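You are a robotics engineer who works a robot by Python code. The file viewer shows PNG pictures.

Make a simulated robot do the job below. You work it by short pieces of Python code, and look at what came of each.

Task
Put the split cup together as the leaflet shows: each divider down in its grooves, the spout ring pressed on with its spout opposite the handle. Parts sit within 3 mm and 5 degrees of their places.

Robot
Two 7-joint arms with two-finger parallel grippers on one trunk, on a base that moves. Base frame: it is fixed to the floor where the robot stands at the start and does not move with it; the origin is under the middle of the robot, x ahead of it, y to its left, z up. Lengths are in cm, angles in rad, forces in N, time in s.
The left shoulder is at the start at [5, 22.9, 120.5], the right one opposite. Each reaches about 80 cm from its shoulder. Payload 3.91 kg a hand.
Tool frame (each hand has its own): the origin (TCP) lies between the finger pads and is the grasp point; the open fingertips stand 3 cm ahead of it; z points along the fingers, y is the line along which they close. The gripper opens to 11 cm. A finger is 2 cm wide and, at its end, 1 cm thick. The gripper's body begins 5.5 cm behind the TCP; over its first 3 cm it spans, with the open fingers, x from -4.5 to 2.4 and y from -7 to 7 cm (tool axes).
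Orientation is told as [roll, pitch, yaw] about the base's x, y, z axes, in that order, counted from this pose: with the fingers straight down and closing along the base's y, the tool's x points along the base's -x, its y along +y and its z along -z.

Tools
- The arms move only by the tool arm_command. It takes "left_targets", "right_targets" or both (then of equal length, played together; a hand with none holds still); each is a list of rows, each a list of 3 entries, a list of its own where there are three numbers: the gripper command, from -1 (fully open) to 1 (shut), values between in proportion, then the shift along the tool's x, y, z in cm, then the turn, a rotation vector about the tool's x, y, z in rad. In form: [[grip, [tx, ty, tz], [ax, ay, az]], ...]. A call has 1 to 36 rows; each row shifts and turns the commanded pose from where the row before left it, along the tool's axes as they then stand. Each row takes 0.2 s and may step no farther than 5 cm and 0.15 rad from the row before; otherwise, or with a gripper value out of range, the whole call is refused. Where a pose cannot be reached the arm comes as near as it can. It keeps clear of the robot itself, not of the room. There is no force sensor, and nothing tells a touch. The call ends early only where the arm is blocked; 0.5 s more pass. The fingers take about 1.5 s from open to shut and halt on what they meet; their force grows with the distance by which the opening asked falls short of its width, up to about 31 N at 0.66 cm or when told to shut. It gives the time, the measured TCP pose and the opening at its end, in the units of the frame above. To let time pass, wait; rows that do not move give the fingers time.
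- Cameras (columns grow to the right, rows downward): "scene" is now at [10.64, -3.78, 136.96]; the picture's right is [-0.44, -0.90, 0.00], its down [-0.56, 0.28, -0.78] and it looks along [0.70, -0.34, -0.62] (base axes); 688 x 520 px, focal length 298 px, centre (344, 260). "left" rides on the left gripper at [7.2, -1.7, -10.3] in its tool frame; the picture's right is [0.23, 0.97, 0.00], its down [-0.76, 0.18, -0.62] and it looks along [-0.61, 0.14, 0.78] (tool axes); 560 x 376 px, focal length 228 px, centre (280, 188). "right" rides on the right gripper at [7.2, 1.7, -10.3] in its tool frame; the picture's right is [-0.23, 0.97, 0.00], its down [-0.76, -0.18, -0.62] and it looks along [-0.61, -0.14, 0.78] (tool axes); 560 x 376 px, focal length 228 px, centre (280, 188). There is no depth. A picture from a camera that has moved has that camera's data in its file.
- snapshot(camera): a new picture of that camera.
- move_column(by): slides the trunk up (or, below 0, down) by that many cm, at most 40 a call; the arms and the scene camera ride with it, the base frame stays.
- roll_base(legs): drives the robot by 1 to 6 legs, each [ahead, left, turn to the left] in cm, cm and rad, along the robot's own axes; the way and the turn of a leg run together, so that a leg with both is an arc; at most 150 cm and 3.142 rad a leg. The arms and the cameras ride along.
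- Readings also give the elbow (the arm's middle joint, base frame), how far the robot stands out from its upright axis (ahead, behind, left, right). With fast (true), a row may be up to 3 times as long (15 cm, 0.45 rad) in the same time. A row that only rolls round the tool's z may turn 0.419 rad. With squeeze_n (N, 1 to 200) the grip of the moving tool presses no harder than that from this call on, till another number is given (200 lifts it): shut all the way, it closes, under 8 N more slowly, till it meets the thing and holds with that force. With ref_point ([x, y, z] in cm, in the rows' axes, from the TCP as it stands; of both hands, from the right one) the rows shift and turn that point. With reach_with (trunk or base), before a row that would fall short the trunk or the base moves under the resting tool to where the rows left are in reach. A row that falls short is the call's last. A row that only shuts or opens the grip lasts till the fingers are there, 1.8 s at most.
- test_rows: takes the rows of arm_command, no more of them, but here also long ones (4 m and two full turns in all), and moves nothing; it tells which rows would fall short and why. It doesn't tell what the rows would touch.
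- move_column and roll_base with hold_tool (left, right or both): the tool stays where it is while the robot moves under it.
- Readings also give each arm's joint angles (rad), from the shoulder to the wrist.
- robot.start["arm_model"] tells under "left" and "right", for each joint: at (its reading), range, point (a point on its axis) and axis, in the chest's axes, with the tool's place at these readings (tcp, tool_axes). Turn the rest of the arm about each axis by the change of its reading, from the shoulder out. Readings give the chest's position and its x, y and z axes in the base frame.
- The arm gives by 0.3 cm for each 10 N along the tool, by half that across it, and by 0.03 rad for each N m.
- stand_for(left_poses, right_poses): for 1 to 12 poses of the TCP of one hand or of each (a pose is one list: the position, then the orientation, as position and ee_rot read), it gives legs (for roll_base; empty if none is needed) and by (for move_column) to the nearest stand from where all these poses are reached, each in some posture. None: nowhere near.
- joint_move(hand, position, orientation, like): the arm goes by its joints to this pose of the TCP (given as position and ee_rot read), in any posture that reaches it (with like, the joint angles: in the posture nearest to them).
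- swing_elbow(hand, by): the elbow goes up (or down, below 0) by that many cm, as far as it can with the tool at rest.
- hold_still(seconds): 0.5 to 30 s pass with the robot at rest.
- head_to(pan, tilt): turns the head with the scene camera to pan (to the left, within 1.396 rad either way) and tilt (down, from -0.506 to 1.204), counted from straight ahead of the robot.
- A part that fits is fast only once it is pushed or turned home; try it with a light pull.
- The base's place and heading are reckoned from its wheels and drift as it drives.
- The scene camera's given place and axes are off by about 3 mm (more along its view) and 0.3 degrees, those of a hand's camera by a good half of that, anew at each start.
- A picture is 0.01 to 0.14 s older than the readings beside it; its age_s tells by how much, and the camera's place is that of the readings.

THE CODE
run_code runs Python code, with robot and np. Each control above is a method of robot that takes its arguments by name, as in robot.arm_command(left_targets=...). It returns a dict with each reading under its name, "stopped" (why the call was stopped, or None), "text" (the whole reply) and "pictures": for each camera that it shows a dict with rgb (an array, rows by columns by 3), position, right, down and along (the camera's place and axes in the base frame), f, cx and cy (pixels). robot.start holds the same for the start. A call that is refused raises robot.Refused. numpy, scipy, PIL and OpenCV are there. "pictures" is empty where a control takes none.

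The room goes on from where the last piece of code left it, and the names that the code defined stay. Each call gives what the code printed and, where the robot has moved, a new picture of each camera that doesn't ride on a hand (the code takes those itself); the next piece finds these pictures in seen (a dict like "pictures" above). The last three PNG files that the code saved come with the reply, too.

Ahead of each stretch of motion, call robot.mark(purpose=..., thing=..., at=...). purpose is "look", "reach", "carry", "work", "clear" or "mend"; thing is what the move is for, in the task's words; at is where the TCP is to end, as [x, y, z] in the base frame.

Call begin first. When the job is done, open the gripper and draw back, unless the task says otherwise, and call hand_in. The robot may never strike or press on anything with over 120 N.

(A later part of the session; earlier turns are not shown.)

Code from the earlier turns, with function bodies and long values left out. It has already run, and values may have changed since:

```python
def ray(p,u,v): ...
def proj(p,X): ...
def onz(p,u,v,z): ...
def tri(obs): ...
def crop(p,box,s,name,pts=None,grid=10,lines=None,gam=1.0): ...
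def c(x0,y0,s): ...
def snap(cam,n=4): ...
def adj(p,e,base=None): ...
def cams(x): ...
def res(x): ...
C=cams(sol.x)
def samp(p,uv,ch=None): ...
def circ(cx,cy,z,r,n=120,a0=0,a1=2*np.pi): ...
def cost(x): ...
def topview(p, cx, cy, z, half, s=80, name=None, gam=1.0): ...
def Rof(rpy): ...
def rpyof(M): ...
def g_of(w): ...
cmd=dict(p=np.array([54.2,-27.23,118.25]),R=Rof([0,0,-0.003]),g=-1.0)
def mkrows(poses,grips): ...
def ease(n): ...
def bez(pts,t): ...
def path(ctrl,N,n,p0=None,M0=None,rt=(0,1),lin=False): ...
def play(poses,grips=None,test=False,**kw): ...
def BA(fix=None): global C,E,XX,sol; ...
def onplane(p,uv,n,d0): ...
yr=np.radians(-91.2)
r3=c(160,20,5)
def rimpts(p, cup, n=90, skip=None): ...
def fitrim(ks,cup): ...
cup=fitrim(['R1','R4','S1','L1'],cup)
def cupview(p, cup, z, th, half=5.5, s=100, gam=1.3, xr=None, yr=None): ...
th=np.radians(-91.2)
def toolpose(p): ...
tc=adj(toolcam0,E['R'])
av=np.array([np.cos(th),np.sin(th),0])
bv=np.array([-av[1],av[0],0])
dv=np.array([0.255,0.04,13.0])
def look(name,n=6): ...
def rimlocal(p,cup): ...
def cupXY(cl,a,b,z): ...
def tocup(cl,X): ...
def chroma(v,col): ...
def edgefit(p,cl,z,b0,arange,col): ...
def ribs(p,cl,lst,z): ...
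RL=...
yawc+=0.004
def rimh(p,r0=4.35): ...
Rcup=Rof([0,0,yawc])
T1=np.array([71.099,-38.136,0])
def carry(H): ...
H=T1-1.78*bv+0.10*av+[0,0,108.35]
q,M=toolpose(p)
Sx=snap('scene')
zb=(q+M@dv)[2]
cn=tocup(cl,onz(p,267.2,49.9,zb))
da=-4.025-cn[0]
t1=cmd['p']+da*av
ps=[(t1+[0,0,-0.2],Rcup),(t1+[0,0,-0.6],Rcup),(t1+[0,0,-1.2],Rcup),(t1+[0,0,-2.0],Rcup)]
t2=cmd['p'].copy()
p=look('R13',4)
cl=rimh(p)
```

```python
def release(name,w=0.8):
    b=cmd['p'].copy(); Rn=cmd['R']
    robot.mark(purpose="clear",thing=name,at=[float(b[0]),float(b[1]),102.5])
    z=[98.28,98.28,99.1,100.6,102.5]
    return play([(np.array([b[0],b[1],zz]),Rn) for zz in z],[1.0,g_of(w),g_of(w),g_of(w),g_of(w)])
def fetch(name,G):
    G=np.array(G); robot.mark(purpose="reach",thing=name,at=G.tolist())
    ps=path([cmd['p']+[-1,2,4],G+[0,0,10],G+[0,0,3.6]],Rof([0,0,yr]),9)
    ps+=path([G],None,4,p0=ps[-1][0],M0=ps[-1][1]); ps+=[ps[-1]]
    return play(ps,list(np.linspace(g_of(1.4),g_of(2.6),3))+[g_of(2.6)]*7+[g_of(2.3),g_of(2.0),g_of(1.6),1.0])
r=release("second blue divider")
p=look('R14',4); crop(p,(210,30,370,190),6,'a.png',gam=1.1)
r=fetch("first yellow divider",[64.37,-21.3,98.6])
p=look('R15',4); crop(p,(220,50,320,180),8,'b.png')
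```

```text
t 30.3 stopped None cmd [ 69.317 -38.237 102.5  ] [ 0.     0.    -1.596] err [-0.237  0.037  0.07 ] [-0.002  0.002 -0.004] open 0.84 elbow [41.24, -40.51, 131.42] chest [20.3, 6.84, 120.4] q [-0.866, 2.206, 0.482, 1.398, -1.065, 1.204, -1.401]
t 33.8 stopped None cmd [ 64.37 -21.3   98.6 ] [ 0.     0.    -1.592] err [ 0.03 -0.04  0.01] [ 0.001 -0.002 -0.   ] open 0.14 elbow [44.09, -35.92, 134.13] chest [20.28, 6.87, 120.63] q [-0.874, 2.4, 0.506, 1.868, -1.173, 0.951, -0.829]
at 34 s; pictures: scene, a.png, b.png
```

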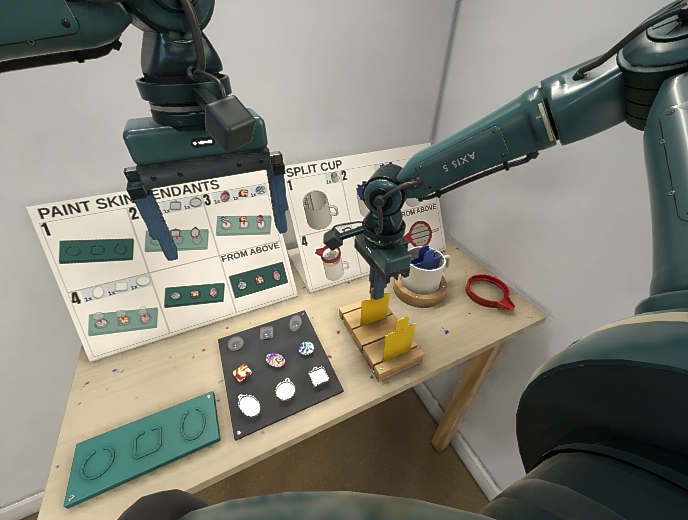

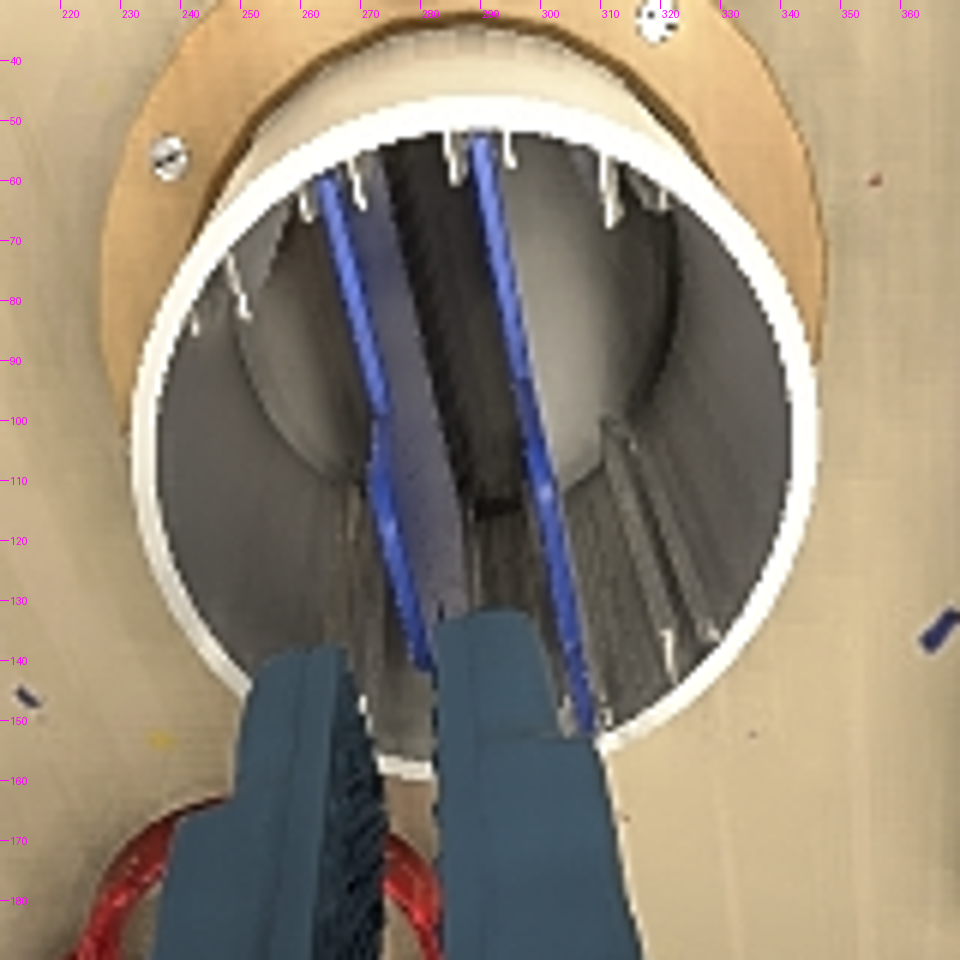

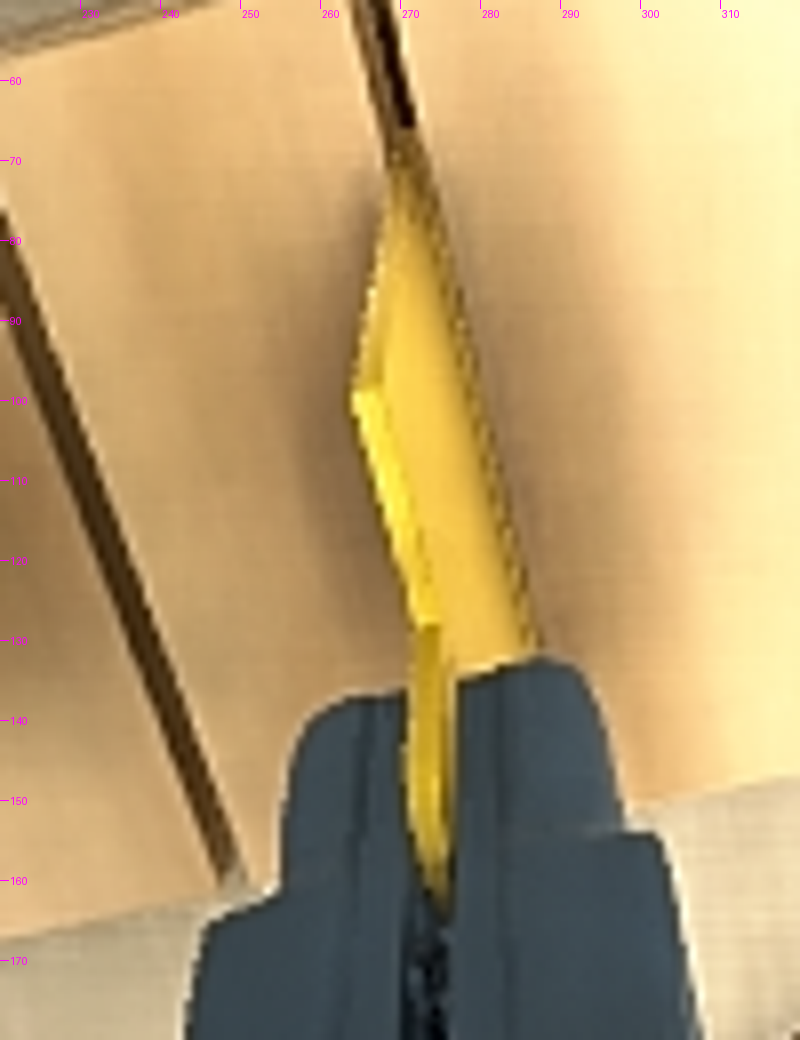

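```python
xt=onplane(tc,(265.5,98.5),[0,0,1],3.67); print(xt,onplane(tc,(273.5,128),[0,0,1],3.67))
dx=xt[0]-0.03-3.14; print('centre x',dx)
H=T1+(2.57-0.885)*bv+(dx-0.255+0.02)*av+[0,0,108.35]
ps=carry(H)
robot.mark(purpose="carry",thing="first yellow divider",at=[float(H[0]),float(H[1]),98.3])
r=play(ps,1.0)
p=look('R16'); cl=rimh(p); q,M=toolpose(p)
cupview(p,cl,cup[2],th,yr=(-5,6),gam=1.3).save('a.png')
crop(p,(250,50,310,140),12,'b.png',gam=1.2,pts=[(265.5,98.5)])
Sx=snap('scene');crop(Sx,(390,205,470,300),10,'c.png')
zb=(q+M@dv)[2]; e=edgefit(p,cl,zb,2.7,(-2.0,2.6),'y'); ribs(p,cl,RL,cup[2]-0.1)
```

```text
[ 3.099 -0.052  3.67 ] [ 1.195 -0.039  3.67 ]
centre x -0.07054303102222192
t 37.5 stopped None cmd [ 72.79  -37.866 108.35 ] [ 0.     0.    -1.596] err [-0.24  -0.054  0.01 ] [-0.001 -0.002 -0.003] open 0.13 elbow [43.06, -38.34, 133.16] chest [20.27, 6.87, 120.62] q [-0.883, 2.313, 0.557, 1.203, -0.976, 1.339, -1.477]
rim local [ 70.037 -37.744  94.859   4.344] 112 0.0053638164504530295
TCP above rim (from rim size) 13.529 from reading 13.495 cmd 13.491
edge b0, slope [ 2.687 -0.009] 46 0.006671691592966957
rib -3.8 1.23 1.23 56
rib -3.925 0.57 0.583 80
rib -3.825 -0.55 -0.551 90
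rib -3.725 -1.22 -1.213 58
rib -3.075 -2.26 -2.24 70
rib -3.05 2.28 2.279 64
rib 3.625 1.24 1.056 15
rib 2.925 2.28 2.459 5
rib 3.05 -2.24 -2.256 42
rib 2.725 2.93 2.888 34
at 37 s; pictures: scene, a.png, b.png, c.png
```

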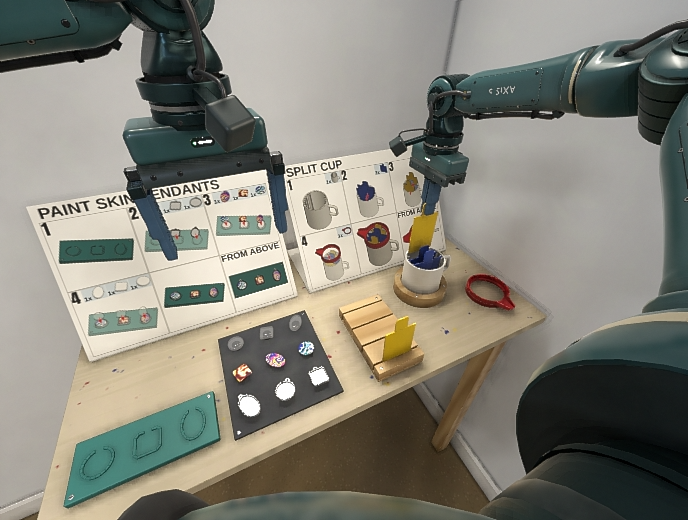

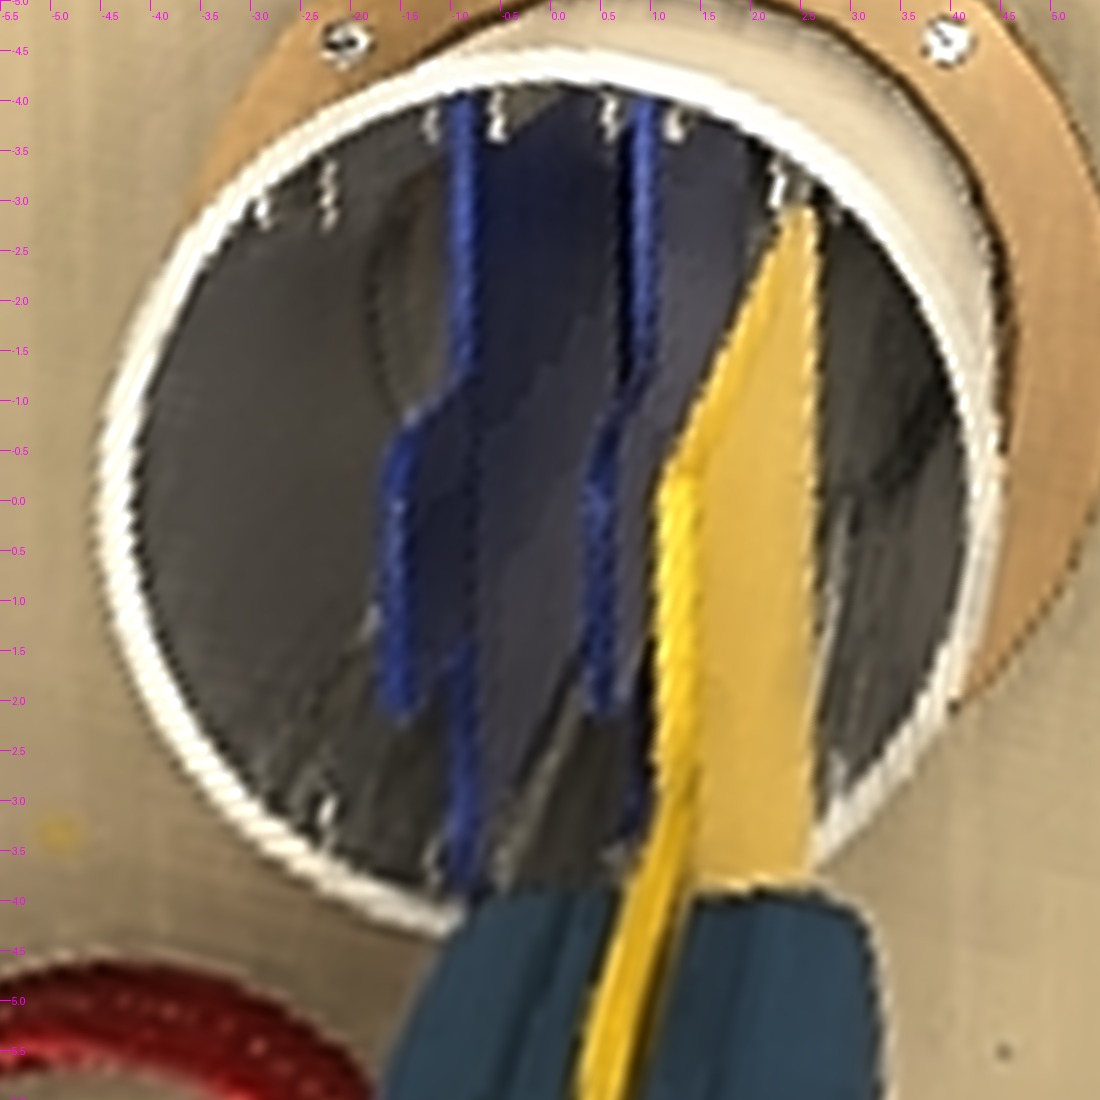

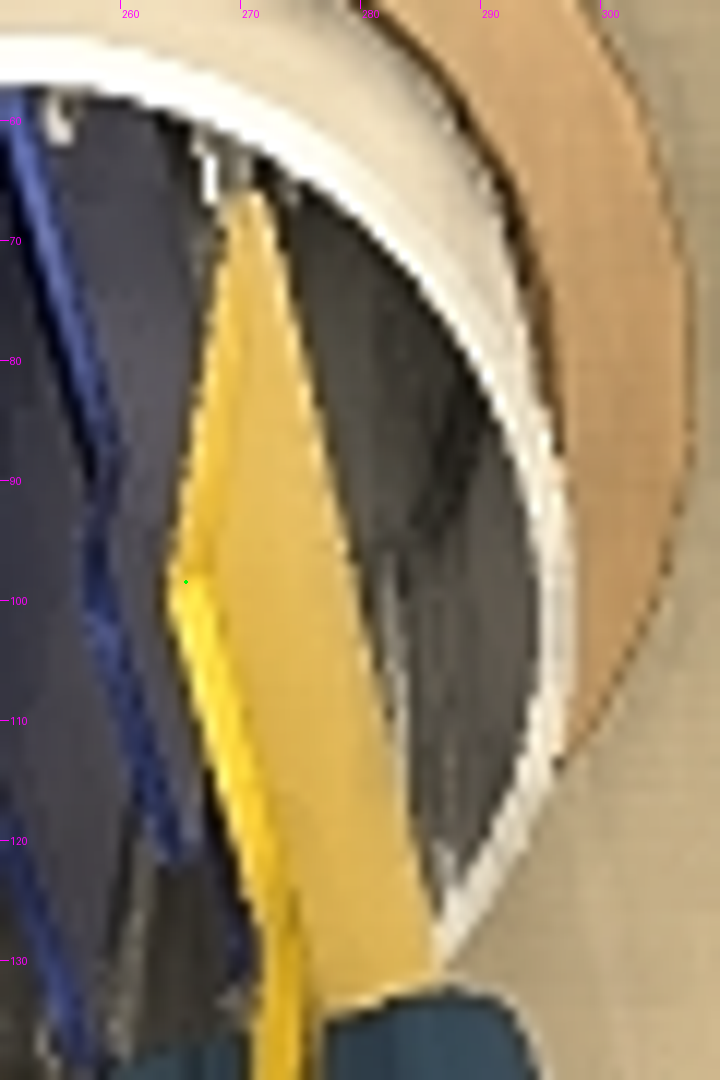

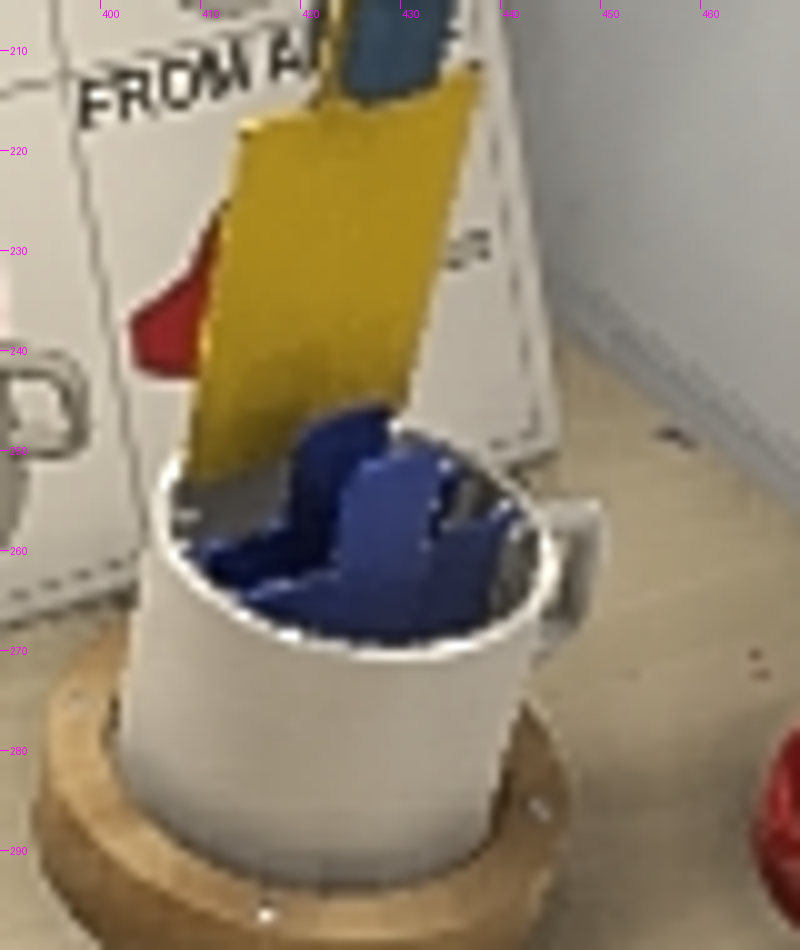

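```python
print('near',tocup(cl,onz(p,270.6,65.9,zb)),onplane(tc,(270.6,65.9),[0,0,1],13.0))
print('far?',tocup(cl,onz(p,286.4,130.8,zb)))
crop(p,(262,58,282,78),40,'a.png',gam=1.0,grid=2,pts=[(270.6,65.9)])
crop(p,(274,118,298,138),40,'b.png',gam=1.3,grid=2,pts=[(286.4,130.8)])
# widths from the sharp picture taken at the second blue grip
p10=C['R10']; r10=c(160,20,5)
for n,uv in dict(y2L=r10(948,251),y2R=r10(965,720),y1L=r10(194,438),y1R=r10(372,833),b1L=r10(499,275)).items(): print(n,onz(p10,*uv,94.95))
for n,uv in dict(y2L=r3(196,443),y2R=r3(374,838)).items(): print(n,onz(C['R3'],*uv,94.95))
```

```text
near [-3.031  2.571  0.496] [ 3.081 -0.03  13.   ]
far? [3.479 2.61  0.496]
y2L [ 64.71  -18.106  94.95 ]
y2R [ 64.571 -24.429  94.95 ]
y1L [ 55.651 -17.927  94.95 ]
y1R [ 55.484 -24.249  94.95 ]
b1L [ 59.81  -17.105  94.95 ]
y2L [ 64.674 -18.152  94.95 ]
y2R [ 64.525 -24.455  94.95 ]
at 37 s; pictures: a.png, b.png
```

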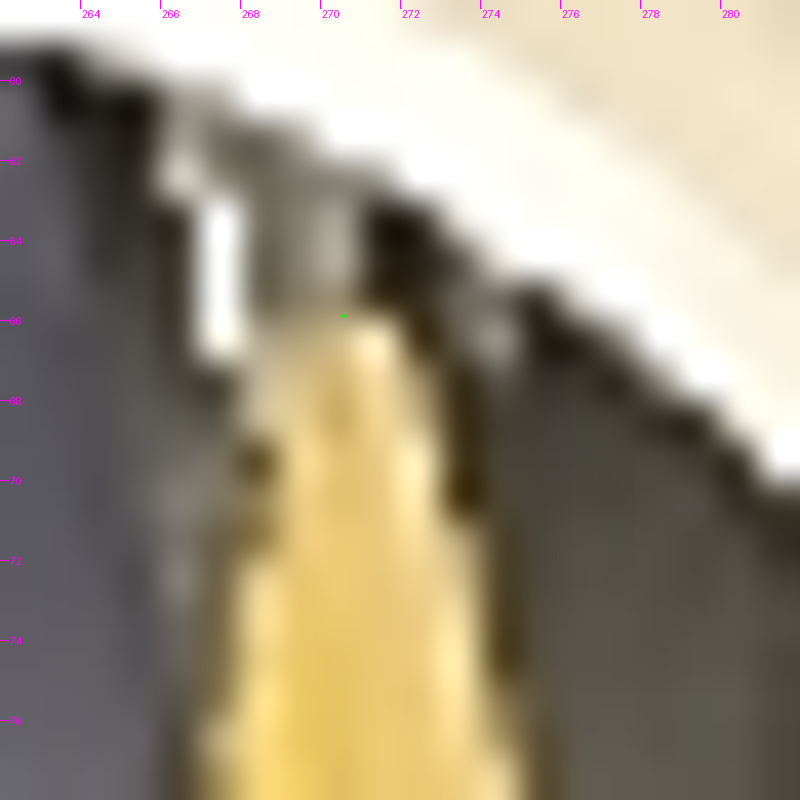

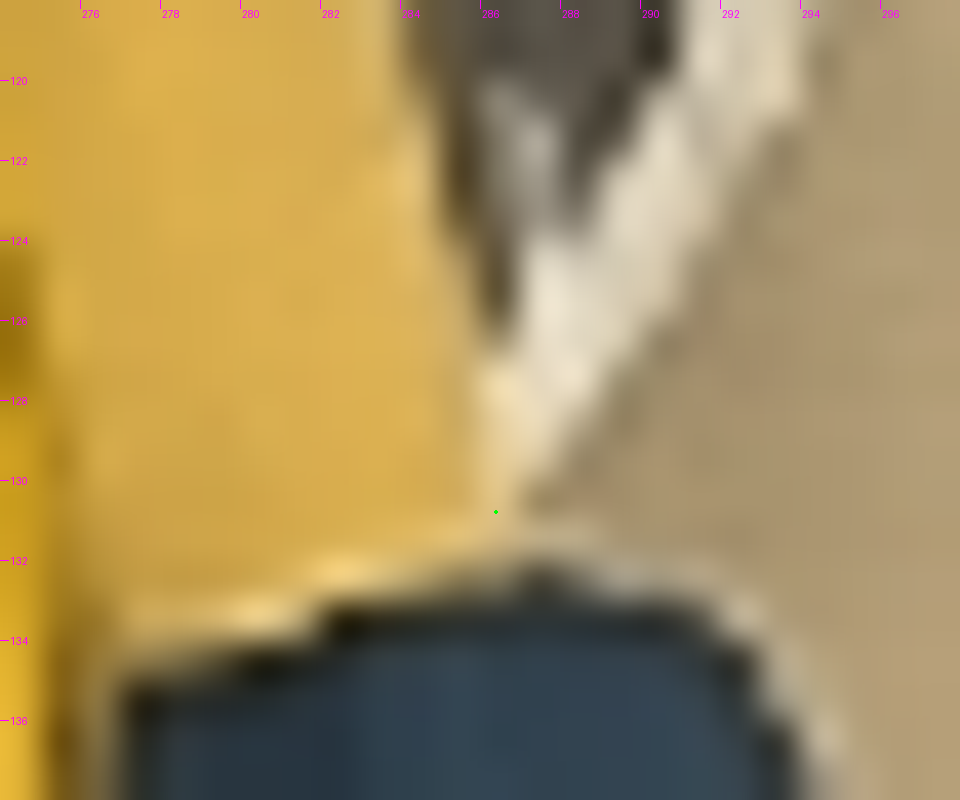

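```python
Rn=Rof([0,0,yawc+0.007])
t1=cmd['p']-0.12*av+0.01*bv
ps=[(t1+[0,0,-0.1],Rn),(t1+[0,0,-0.25],Rn),(t1+[0,0,-0.6],Rn),(t1+[0,0,-1.2],Rn),(t1+[0,0,-2.0],Rn)]
r=play(ps,1.0)
p=look('R17',4); cl=rimh(p); q,M=toolpose(p)
print('model',tocup(cl,q+M@np.array([3.081,-0.03,13.0])))
crop(p,(195,40,315,170),8,'a.png',gam=1.2,pts=[(265.5,98.5),(270.6,65.9)])
```

```text
t 38.8 stopped None cmd [ 72.803 -37.746 106.35 ] [ 0.     0.    -1.589] err [-0.143  0.026  0.11 ] [-0.001 -0.003 -0.001] open 0.13 elbow [43.18, -38.2, 131.98] chest [20.38, 6.93, 120.42] q [-0.922, 2.3, 0.572, 1.218, -0.998, 1.306, -1.468]
rim local [ 69.962 -37.746  94.859   4.348] 114 0.006731581876054271
TCP above rim (from rim size) 11.452 from reading 11.443 cmd 11.491
model [-3.207  2.553 -1.56 ]
at 39 s; pictures: scene, a.png
```

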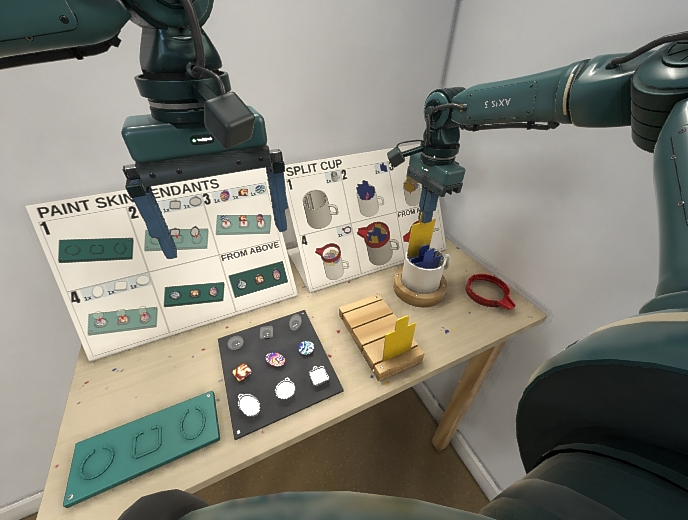

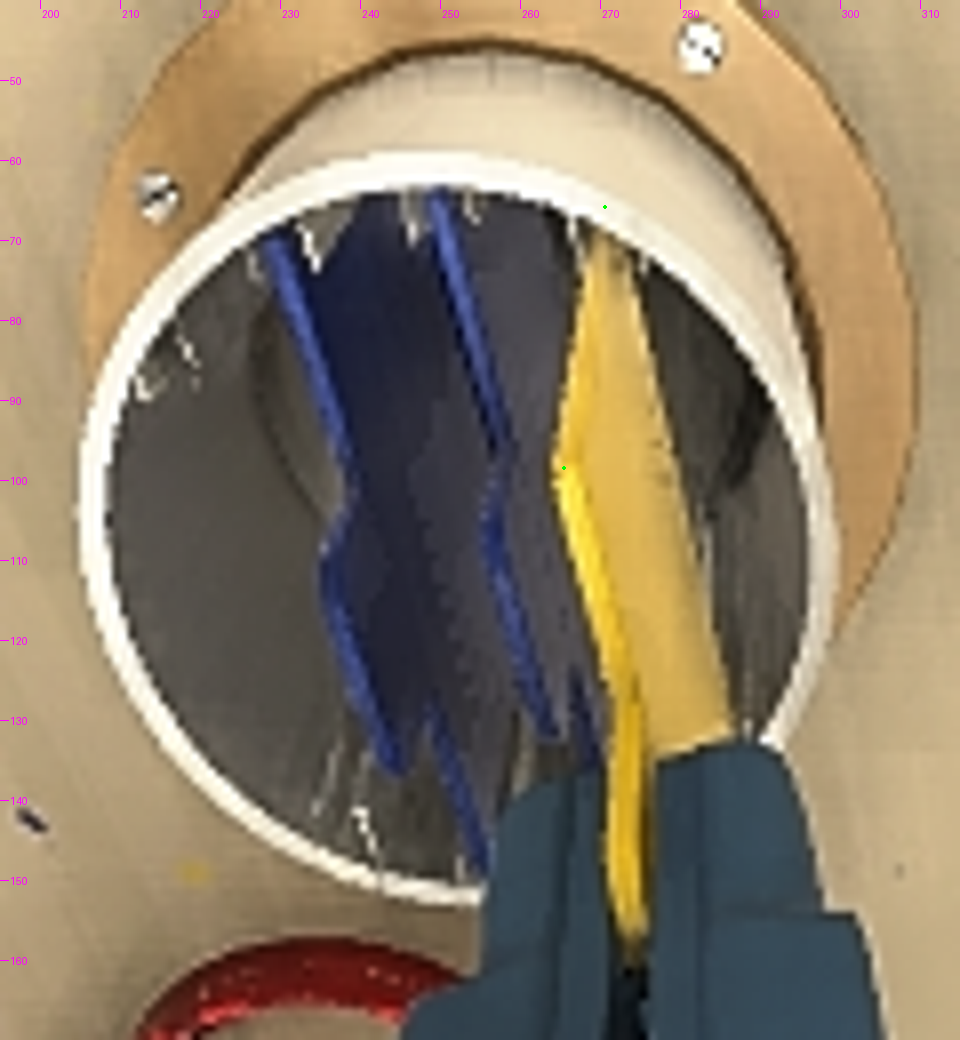

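```python
t2=cmd['p']+0.04*av+0.03*bv; t2[2]=97.95
r=play(path([t2],None,9),1.0)
p=look('R18',4); cl=rimh(p)
crop(p,(160,55,340,235),6,'a.png',gam=1.1,pts=[(265.5,98.5)])
```

```text
t 40.9 stopped None cmd [ 72.832 -37.787  97.95 ] [ 0.     0.    -1.589] err [-0.222 -0.043  0.21 ] [-0.002 -0.007 -0.001] open 0.13 elbow [44.97, -38.71, 129.07] chest [20.21, 6.91, 120.43] q [-1.084, 2.302, 0.555, 1.222, -1.004, 1.127, -1.468]
rim local [ 70.    -37.793  94.859   4.354] 94 0.004934920951765509
TCP above rim (from rim size) 3.366 from reading 3.378 cmd 3.091
at 41 s; pictures: scene, a.png
```

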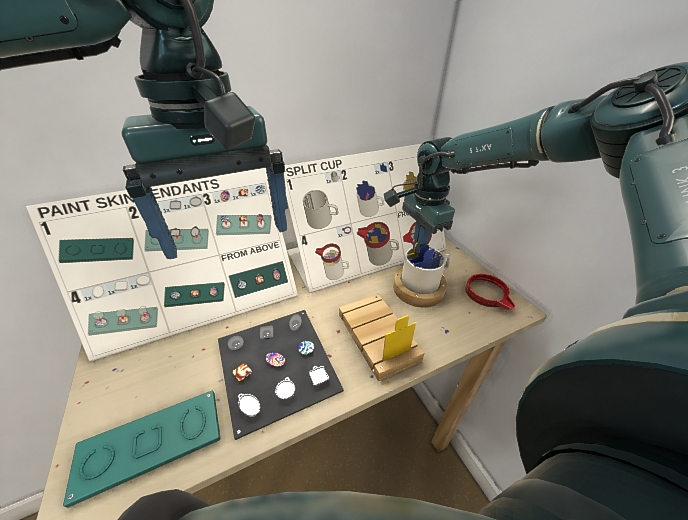

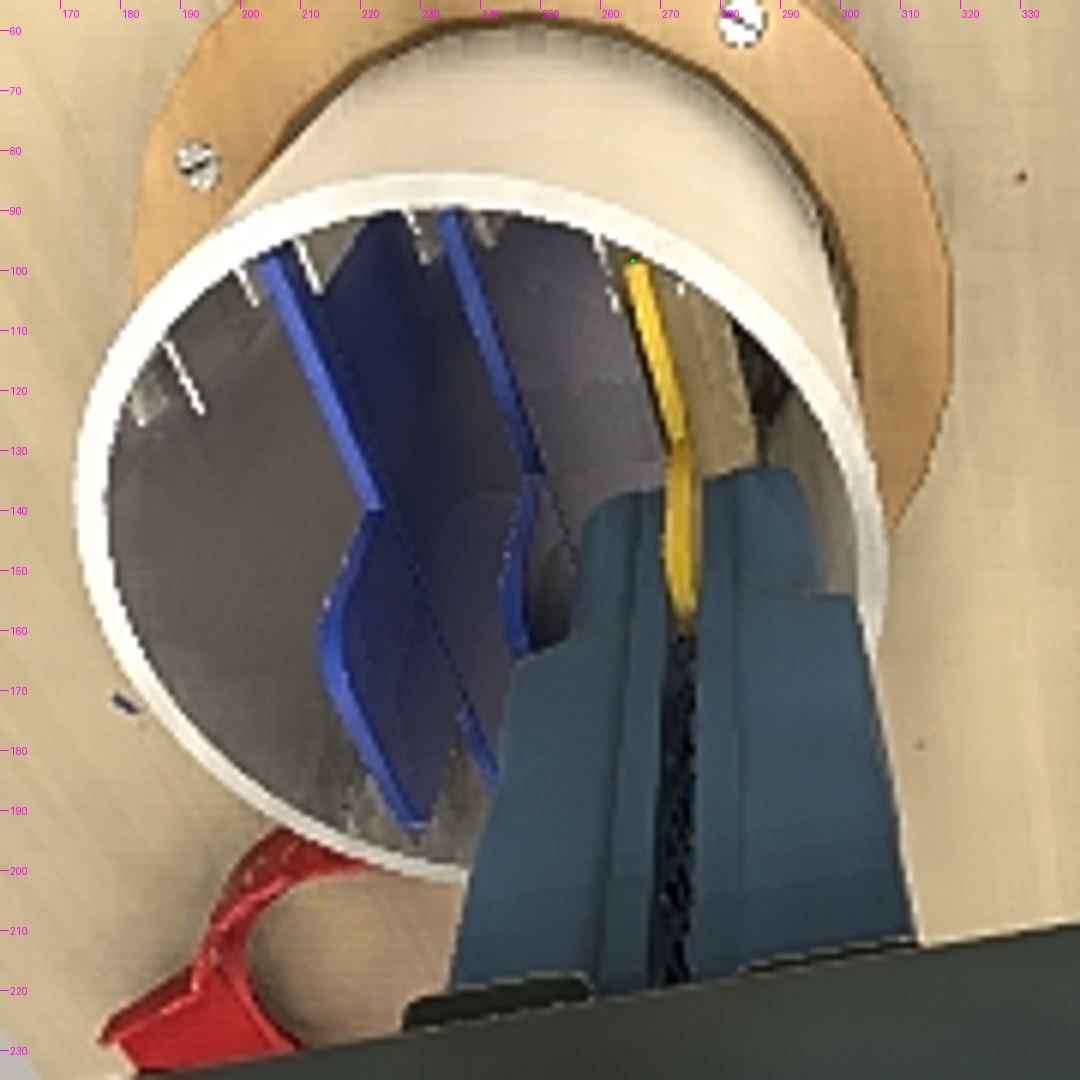

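```python
r=release("first yellow divider")
p=look('R19',4); crop(p,(170,40,330,200),6,'a.png',gam=1.1)
r=fetch("second yellow divider",[55.32,-21.17,98.6])
p=look('R20',4); crop(p,(220,50,320,180),8,'b.png',pts=[(265.5,98.5)])
```

```text
t 42.6 stopped None cmd [ 72.832 -37.787 102.5  ] [ 0.     0.    -1.589] err [-0.192 -0.213 -0.03 ] [-0.001 -0.005 -0.001] open 0.84 elbow [43.95, -37.81, 130.68] chest [20.24, 6.93, 120.38] q [-0.986, 2.302, 0.548, 1.23, -0.993, 1.215, -1.468]
t 46.0 stopped None cmd [ 55.32 -21.17  98.6 ] [ 0.     0.    -1.592] err [-0.04  0.16 -0.15] [-0.    -0.003  0.002] open 0.13 elbow [39.23, -40.21, 134.26] chest [20.27, 6.93, 120.4] q [-0.688, 2.229, 0.391, 2.229, -1.381, 0.963, -0.606]
at 46 s; pictures: scene, a.png, b.png
```

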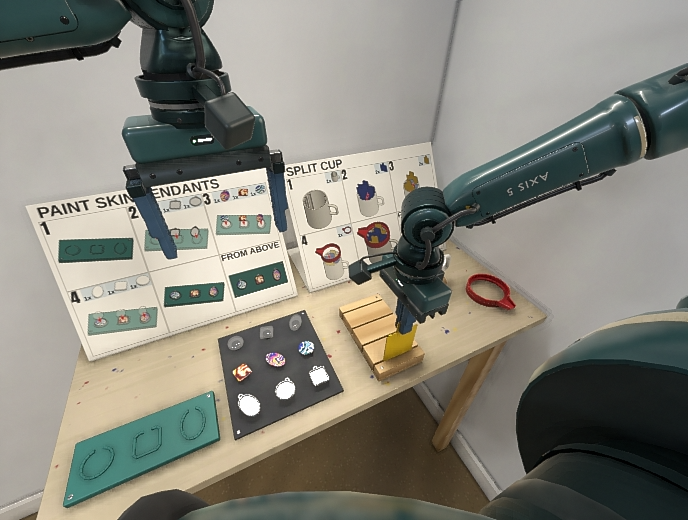

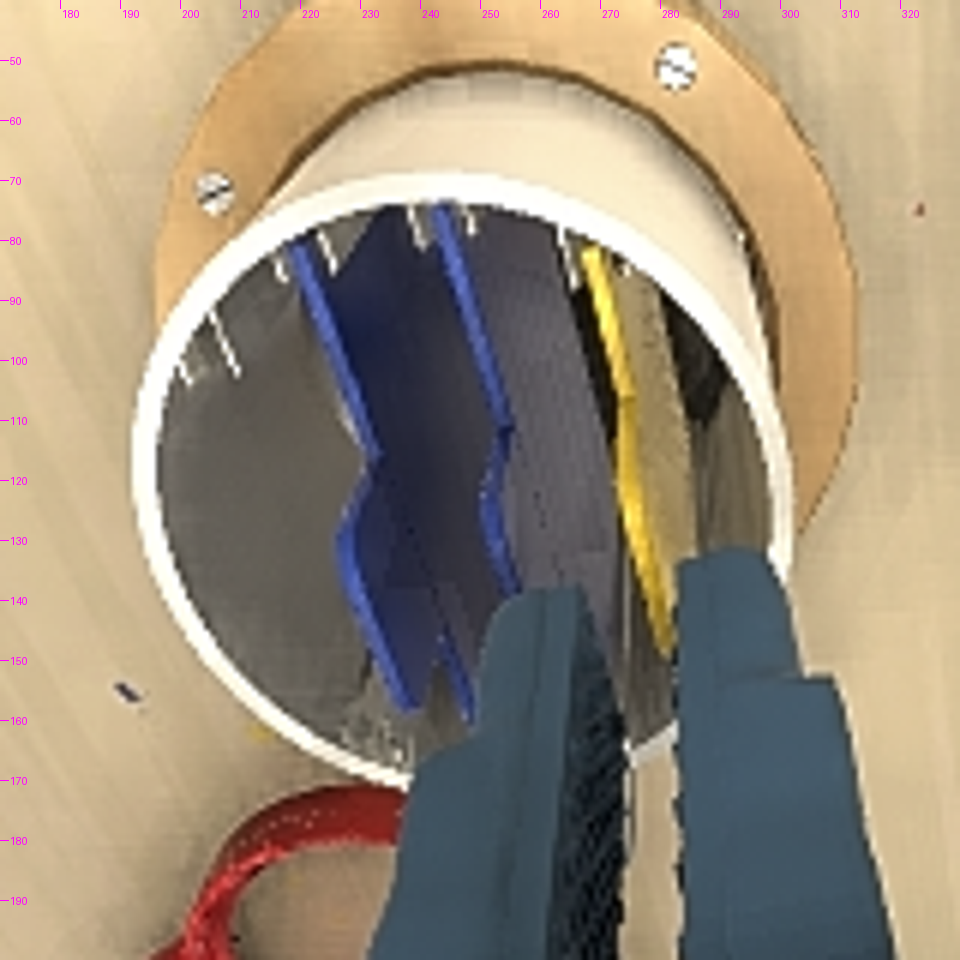

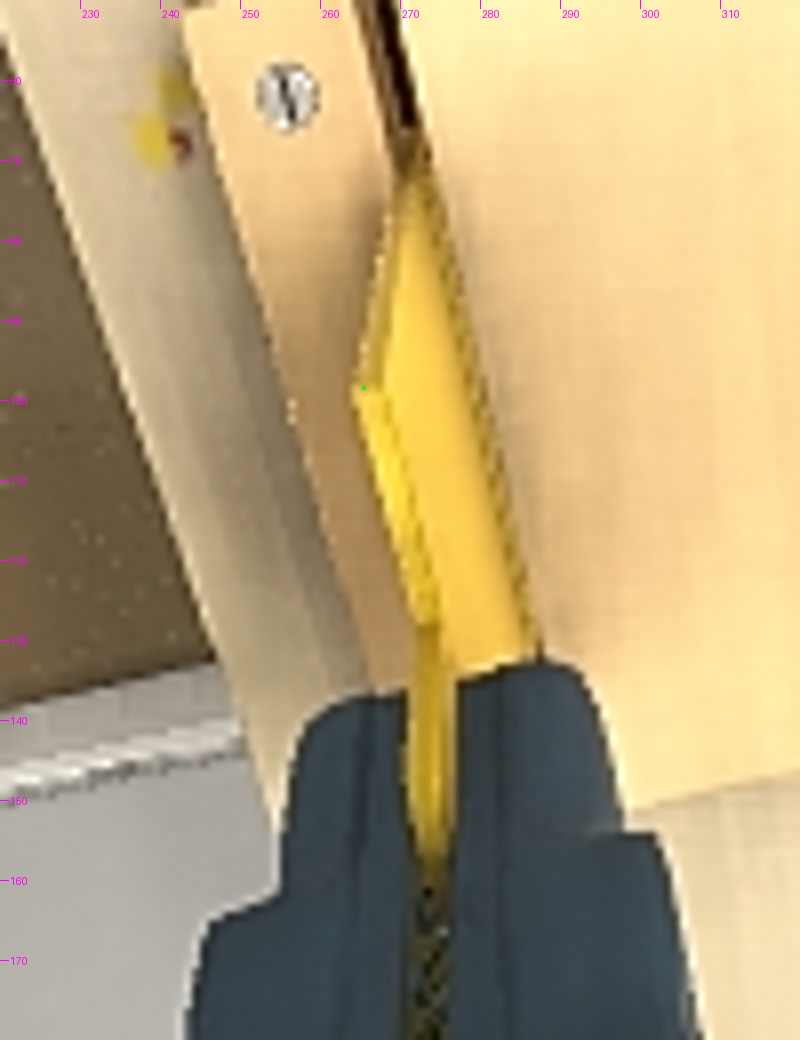

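```python
Rcup=Rof([0,0,yawc+0.004])
H=np.array([67.66,-37.73,108.35])
ps=carry(H)
robot.mark(purpose="carry",thing="second yellow divider",at=[float(H[0]),float(H[1]),98.3])
r=play(ps,1.0)
p=look('R21'); cl=rimh(p); q,M=toolpose(p)
cupview(p,cl,cup[2],th,yr=(-5,6),gam=1.3).save('a.png')
crop(p,(260,56,284,80),36,'b.png',gam=1.0,grid=2,pts=[(270.6,65.9)])
Sx=snap('scene');crop(Sx,(390,205,470,300),10,'c.png')
zb=(q+M@dv)[2]; e=edgefit(p,cl,zb,-2.45,(-2.0,2.6),'y'); ribs(p,cl,RL,cup[2]-0.1)
print('near',tocup(cl,onz(p,270.6,65.9,zb)))
```

```text
t 49.7 stopped None cmd [ 67.66 -37.73 108.35] [ 0.     0.    -1.592] err [-0.16  0.03 -0.06] [ 0.001 -0.    -0.   ] open 0.13 elbow [38.31, -41.04, 133.09] chest [20.23, 6.93, 120.66] q [-0.693, 2.166, 0.478, 1.473, -1.082, 1.337, -1.372]
rim local [ 69.855 -37.863  94.859   4.372] 132 0.008687989032543086
TCP above rim (from rim size) 13.459 from reading 13.581 cmd 13.491
edge b0, slope [-2.55   0.004] 46 0.007878137011111494
rib -3.8 1.23 1.204 98
rib -3.925 0.57 0.547 33
rib -3.825 -0.55 -0.599 82
rib -3.725 -1.22 -1.241 61
rib -3.075 -2.26 -2.291 68
rib -3.05 2.28 2.267 75
rib 3.625 1.24 1.265 98
rib 2.925 2.28 2.306 56
rib 3.05 -2.24 -2.316 38
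rib 2.725 2.93 2.96 111
near [-3.194 -2.702  0.581]
at 50 s; pictures: scene, a.png, b.png, c.png
```

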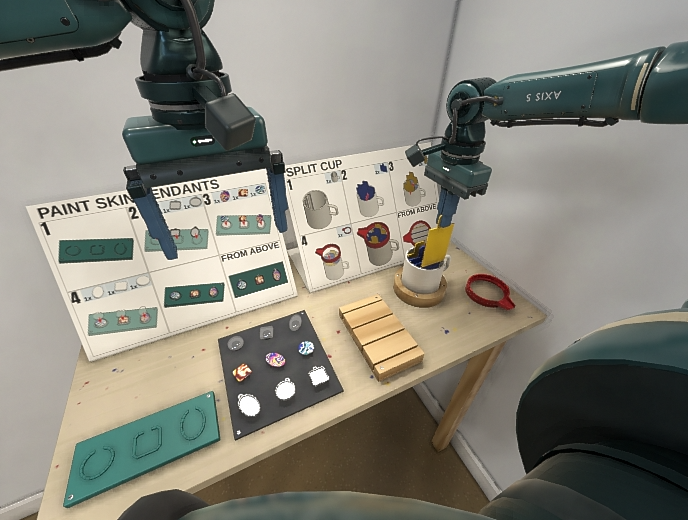

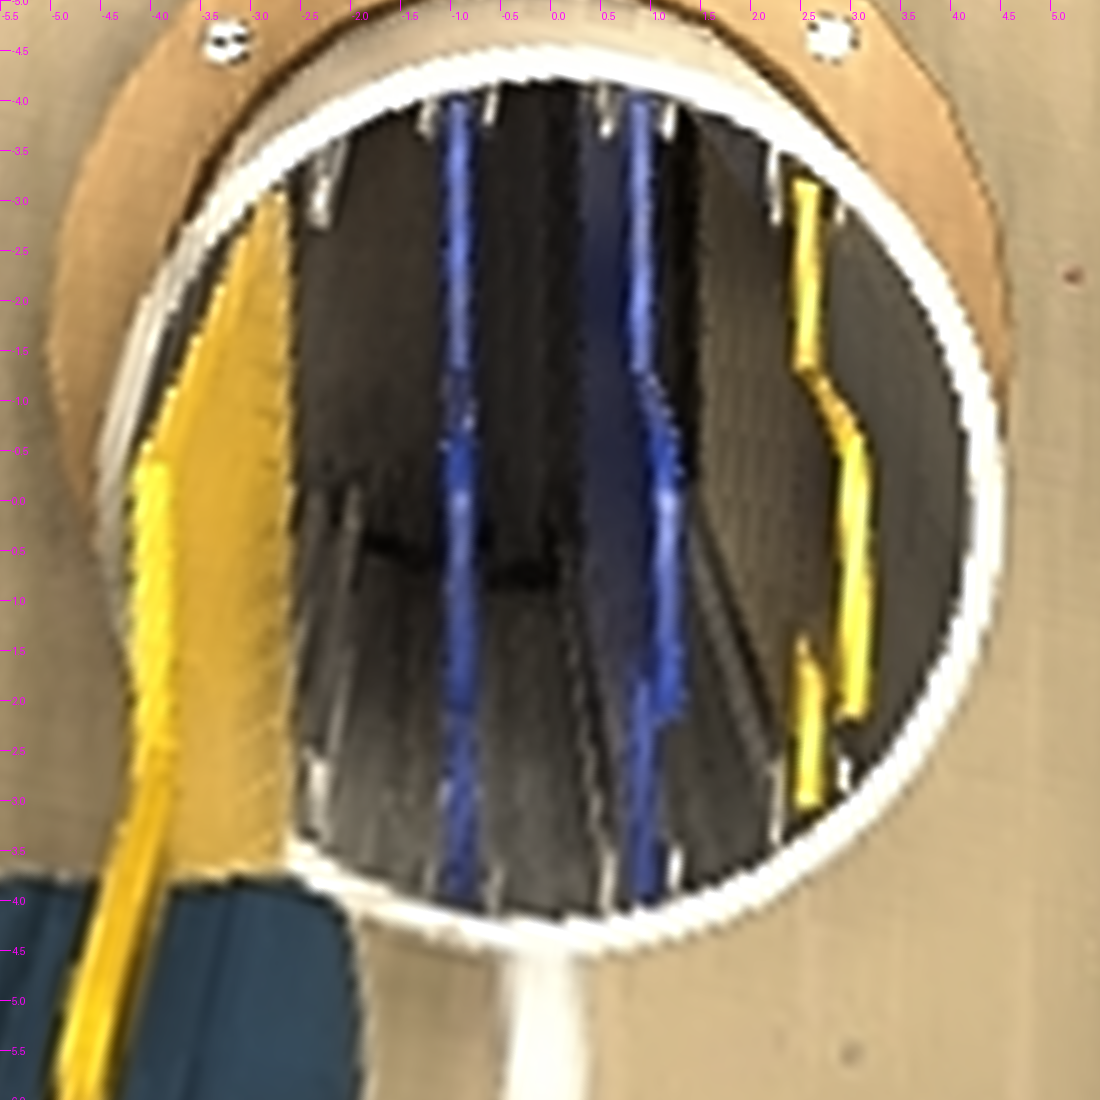

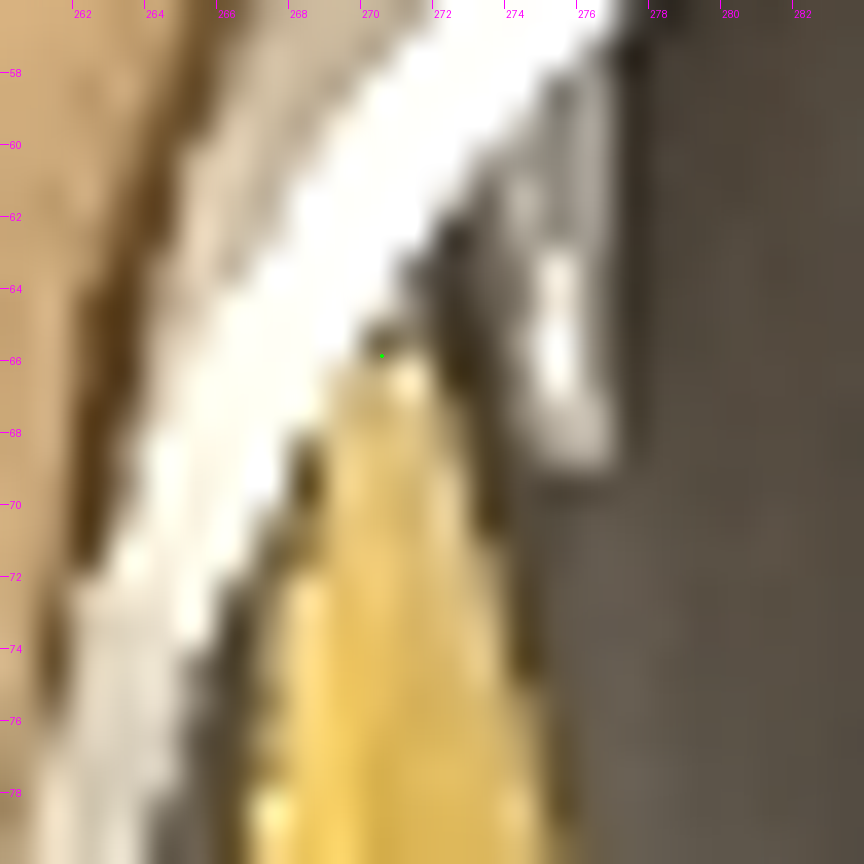

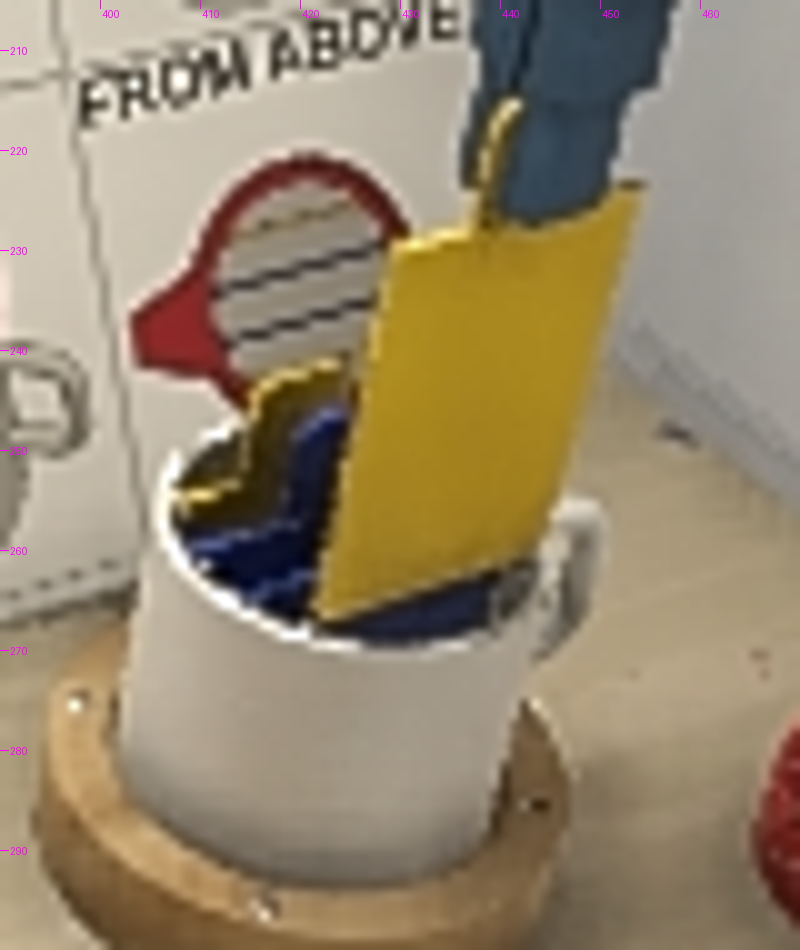

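```python
Rn=cmd['R']
t1=cmd['p']+0.025*av+0.09*bv
ps=[(t1+[0,0,-0.1],Rn),(t1+[0,0,-0.25],Rn),(t1+[0,0,-0.6],Rn),(t1+[0,0,-1.2],Rn),(t1+[0,0,-2.0],Rn)]
r=play(ps,1.0)
p=look('R22',4); cl=rimh(p); q,M=toolpose(p)
print('model',tocup(cl,q+M@np.array([3.081,-0.03,13.0])))
crop(p,(240,25,365,155),8,'a.png',gam=1.2,pts=[(265.5,98.5),(270.6,65.9)])
```

```text
t 51.0 stopped None cmd [ 67.749 -37.757 106.35 ] [ 0.     0.    -1.592] err [-0.199 -0.053 -0.08 ] [-0.    -0.001  0.001] open 0.13 elbow [38.78, -41.22, 132.95] chest [20.24, 6.93, 120.65] q [-0.735, 2.164, 0.471, 1.477, -1.091, 1.29, -1.372]
rim local [ 70.059 -37.85   94.859   4.36 ] 129 0.009762043810349397
TCP above rim (from rim size) 11.415 from reading 11.467 cmd 11.491
model [-3.089 -2.581 -1.531]
at 51 s; pictures: scene, a.png
```

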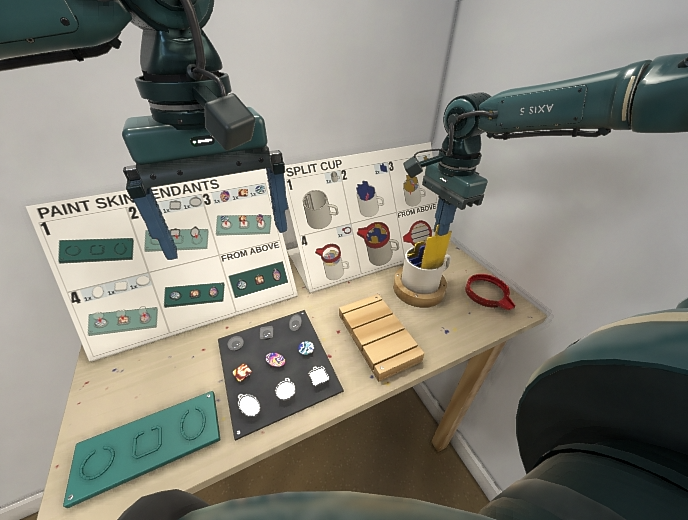

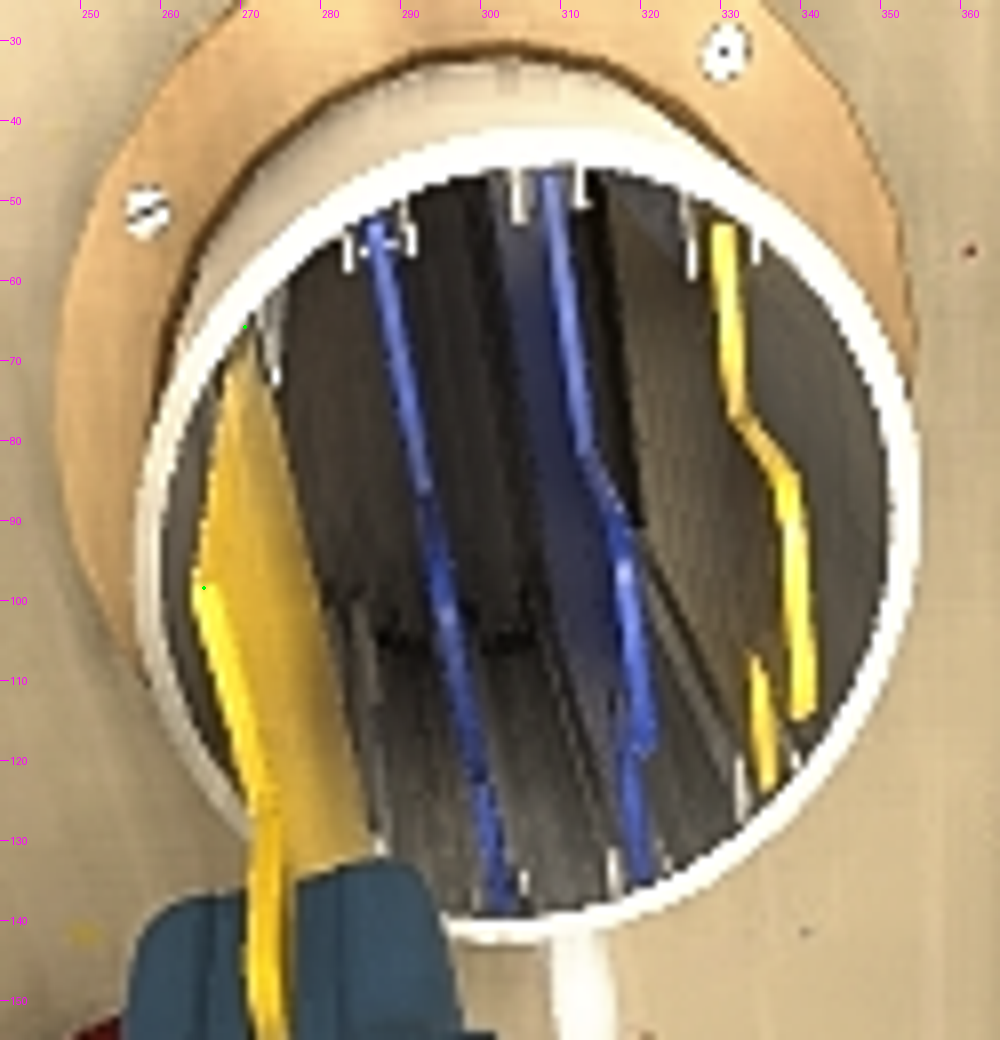

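```python
t2=cmd['p']-0.04*av-0.01*bv; t2[2]=97.95
r=play(path([t2],None,9),1.0)
p=look('R23',4); cl=rimh(p)
crop(p,(230,35,410,215),6,'a.png',gam=1.1,pts=[(265.5,98.5)])
S23=snap('scene',6); crop(S23,(455,255,560,335),11,'b.png',gam=0.8)
crop(C['R16'],(165,135,265,205),11,'c.png',gam=0.8)
```

```text
t 53.1 stopped None cmd [ 67.74  -37.717  97.95 ] [ 0.     0.    -1.592] err [-0.23  -0.013  0.26 ] [-0.002 -0.003  0.001] open 0.13 elbow [40.8, -41.2, 130.17] chest [20.25, 6.97, 120.68] q [-0.915, 2.173, 0.452, 1.48, -1.119, 1.093, -1.36]
rim local [ 70.063 -37.722  94.859   4.361] 105 0.005365151732842577
TCP above rim (from rim size) 3.413 from reading 3.447 cmd 3.091
at 53 s; pictures: scene, a.png, b.png, c.png
```

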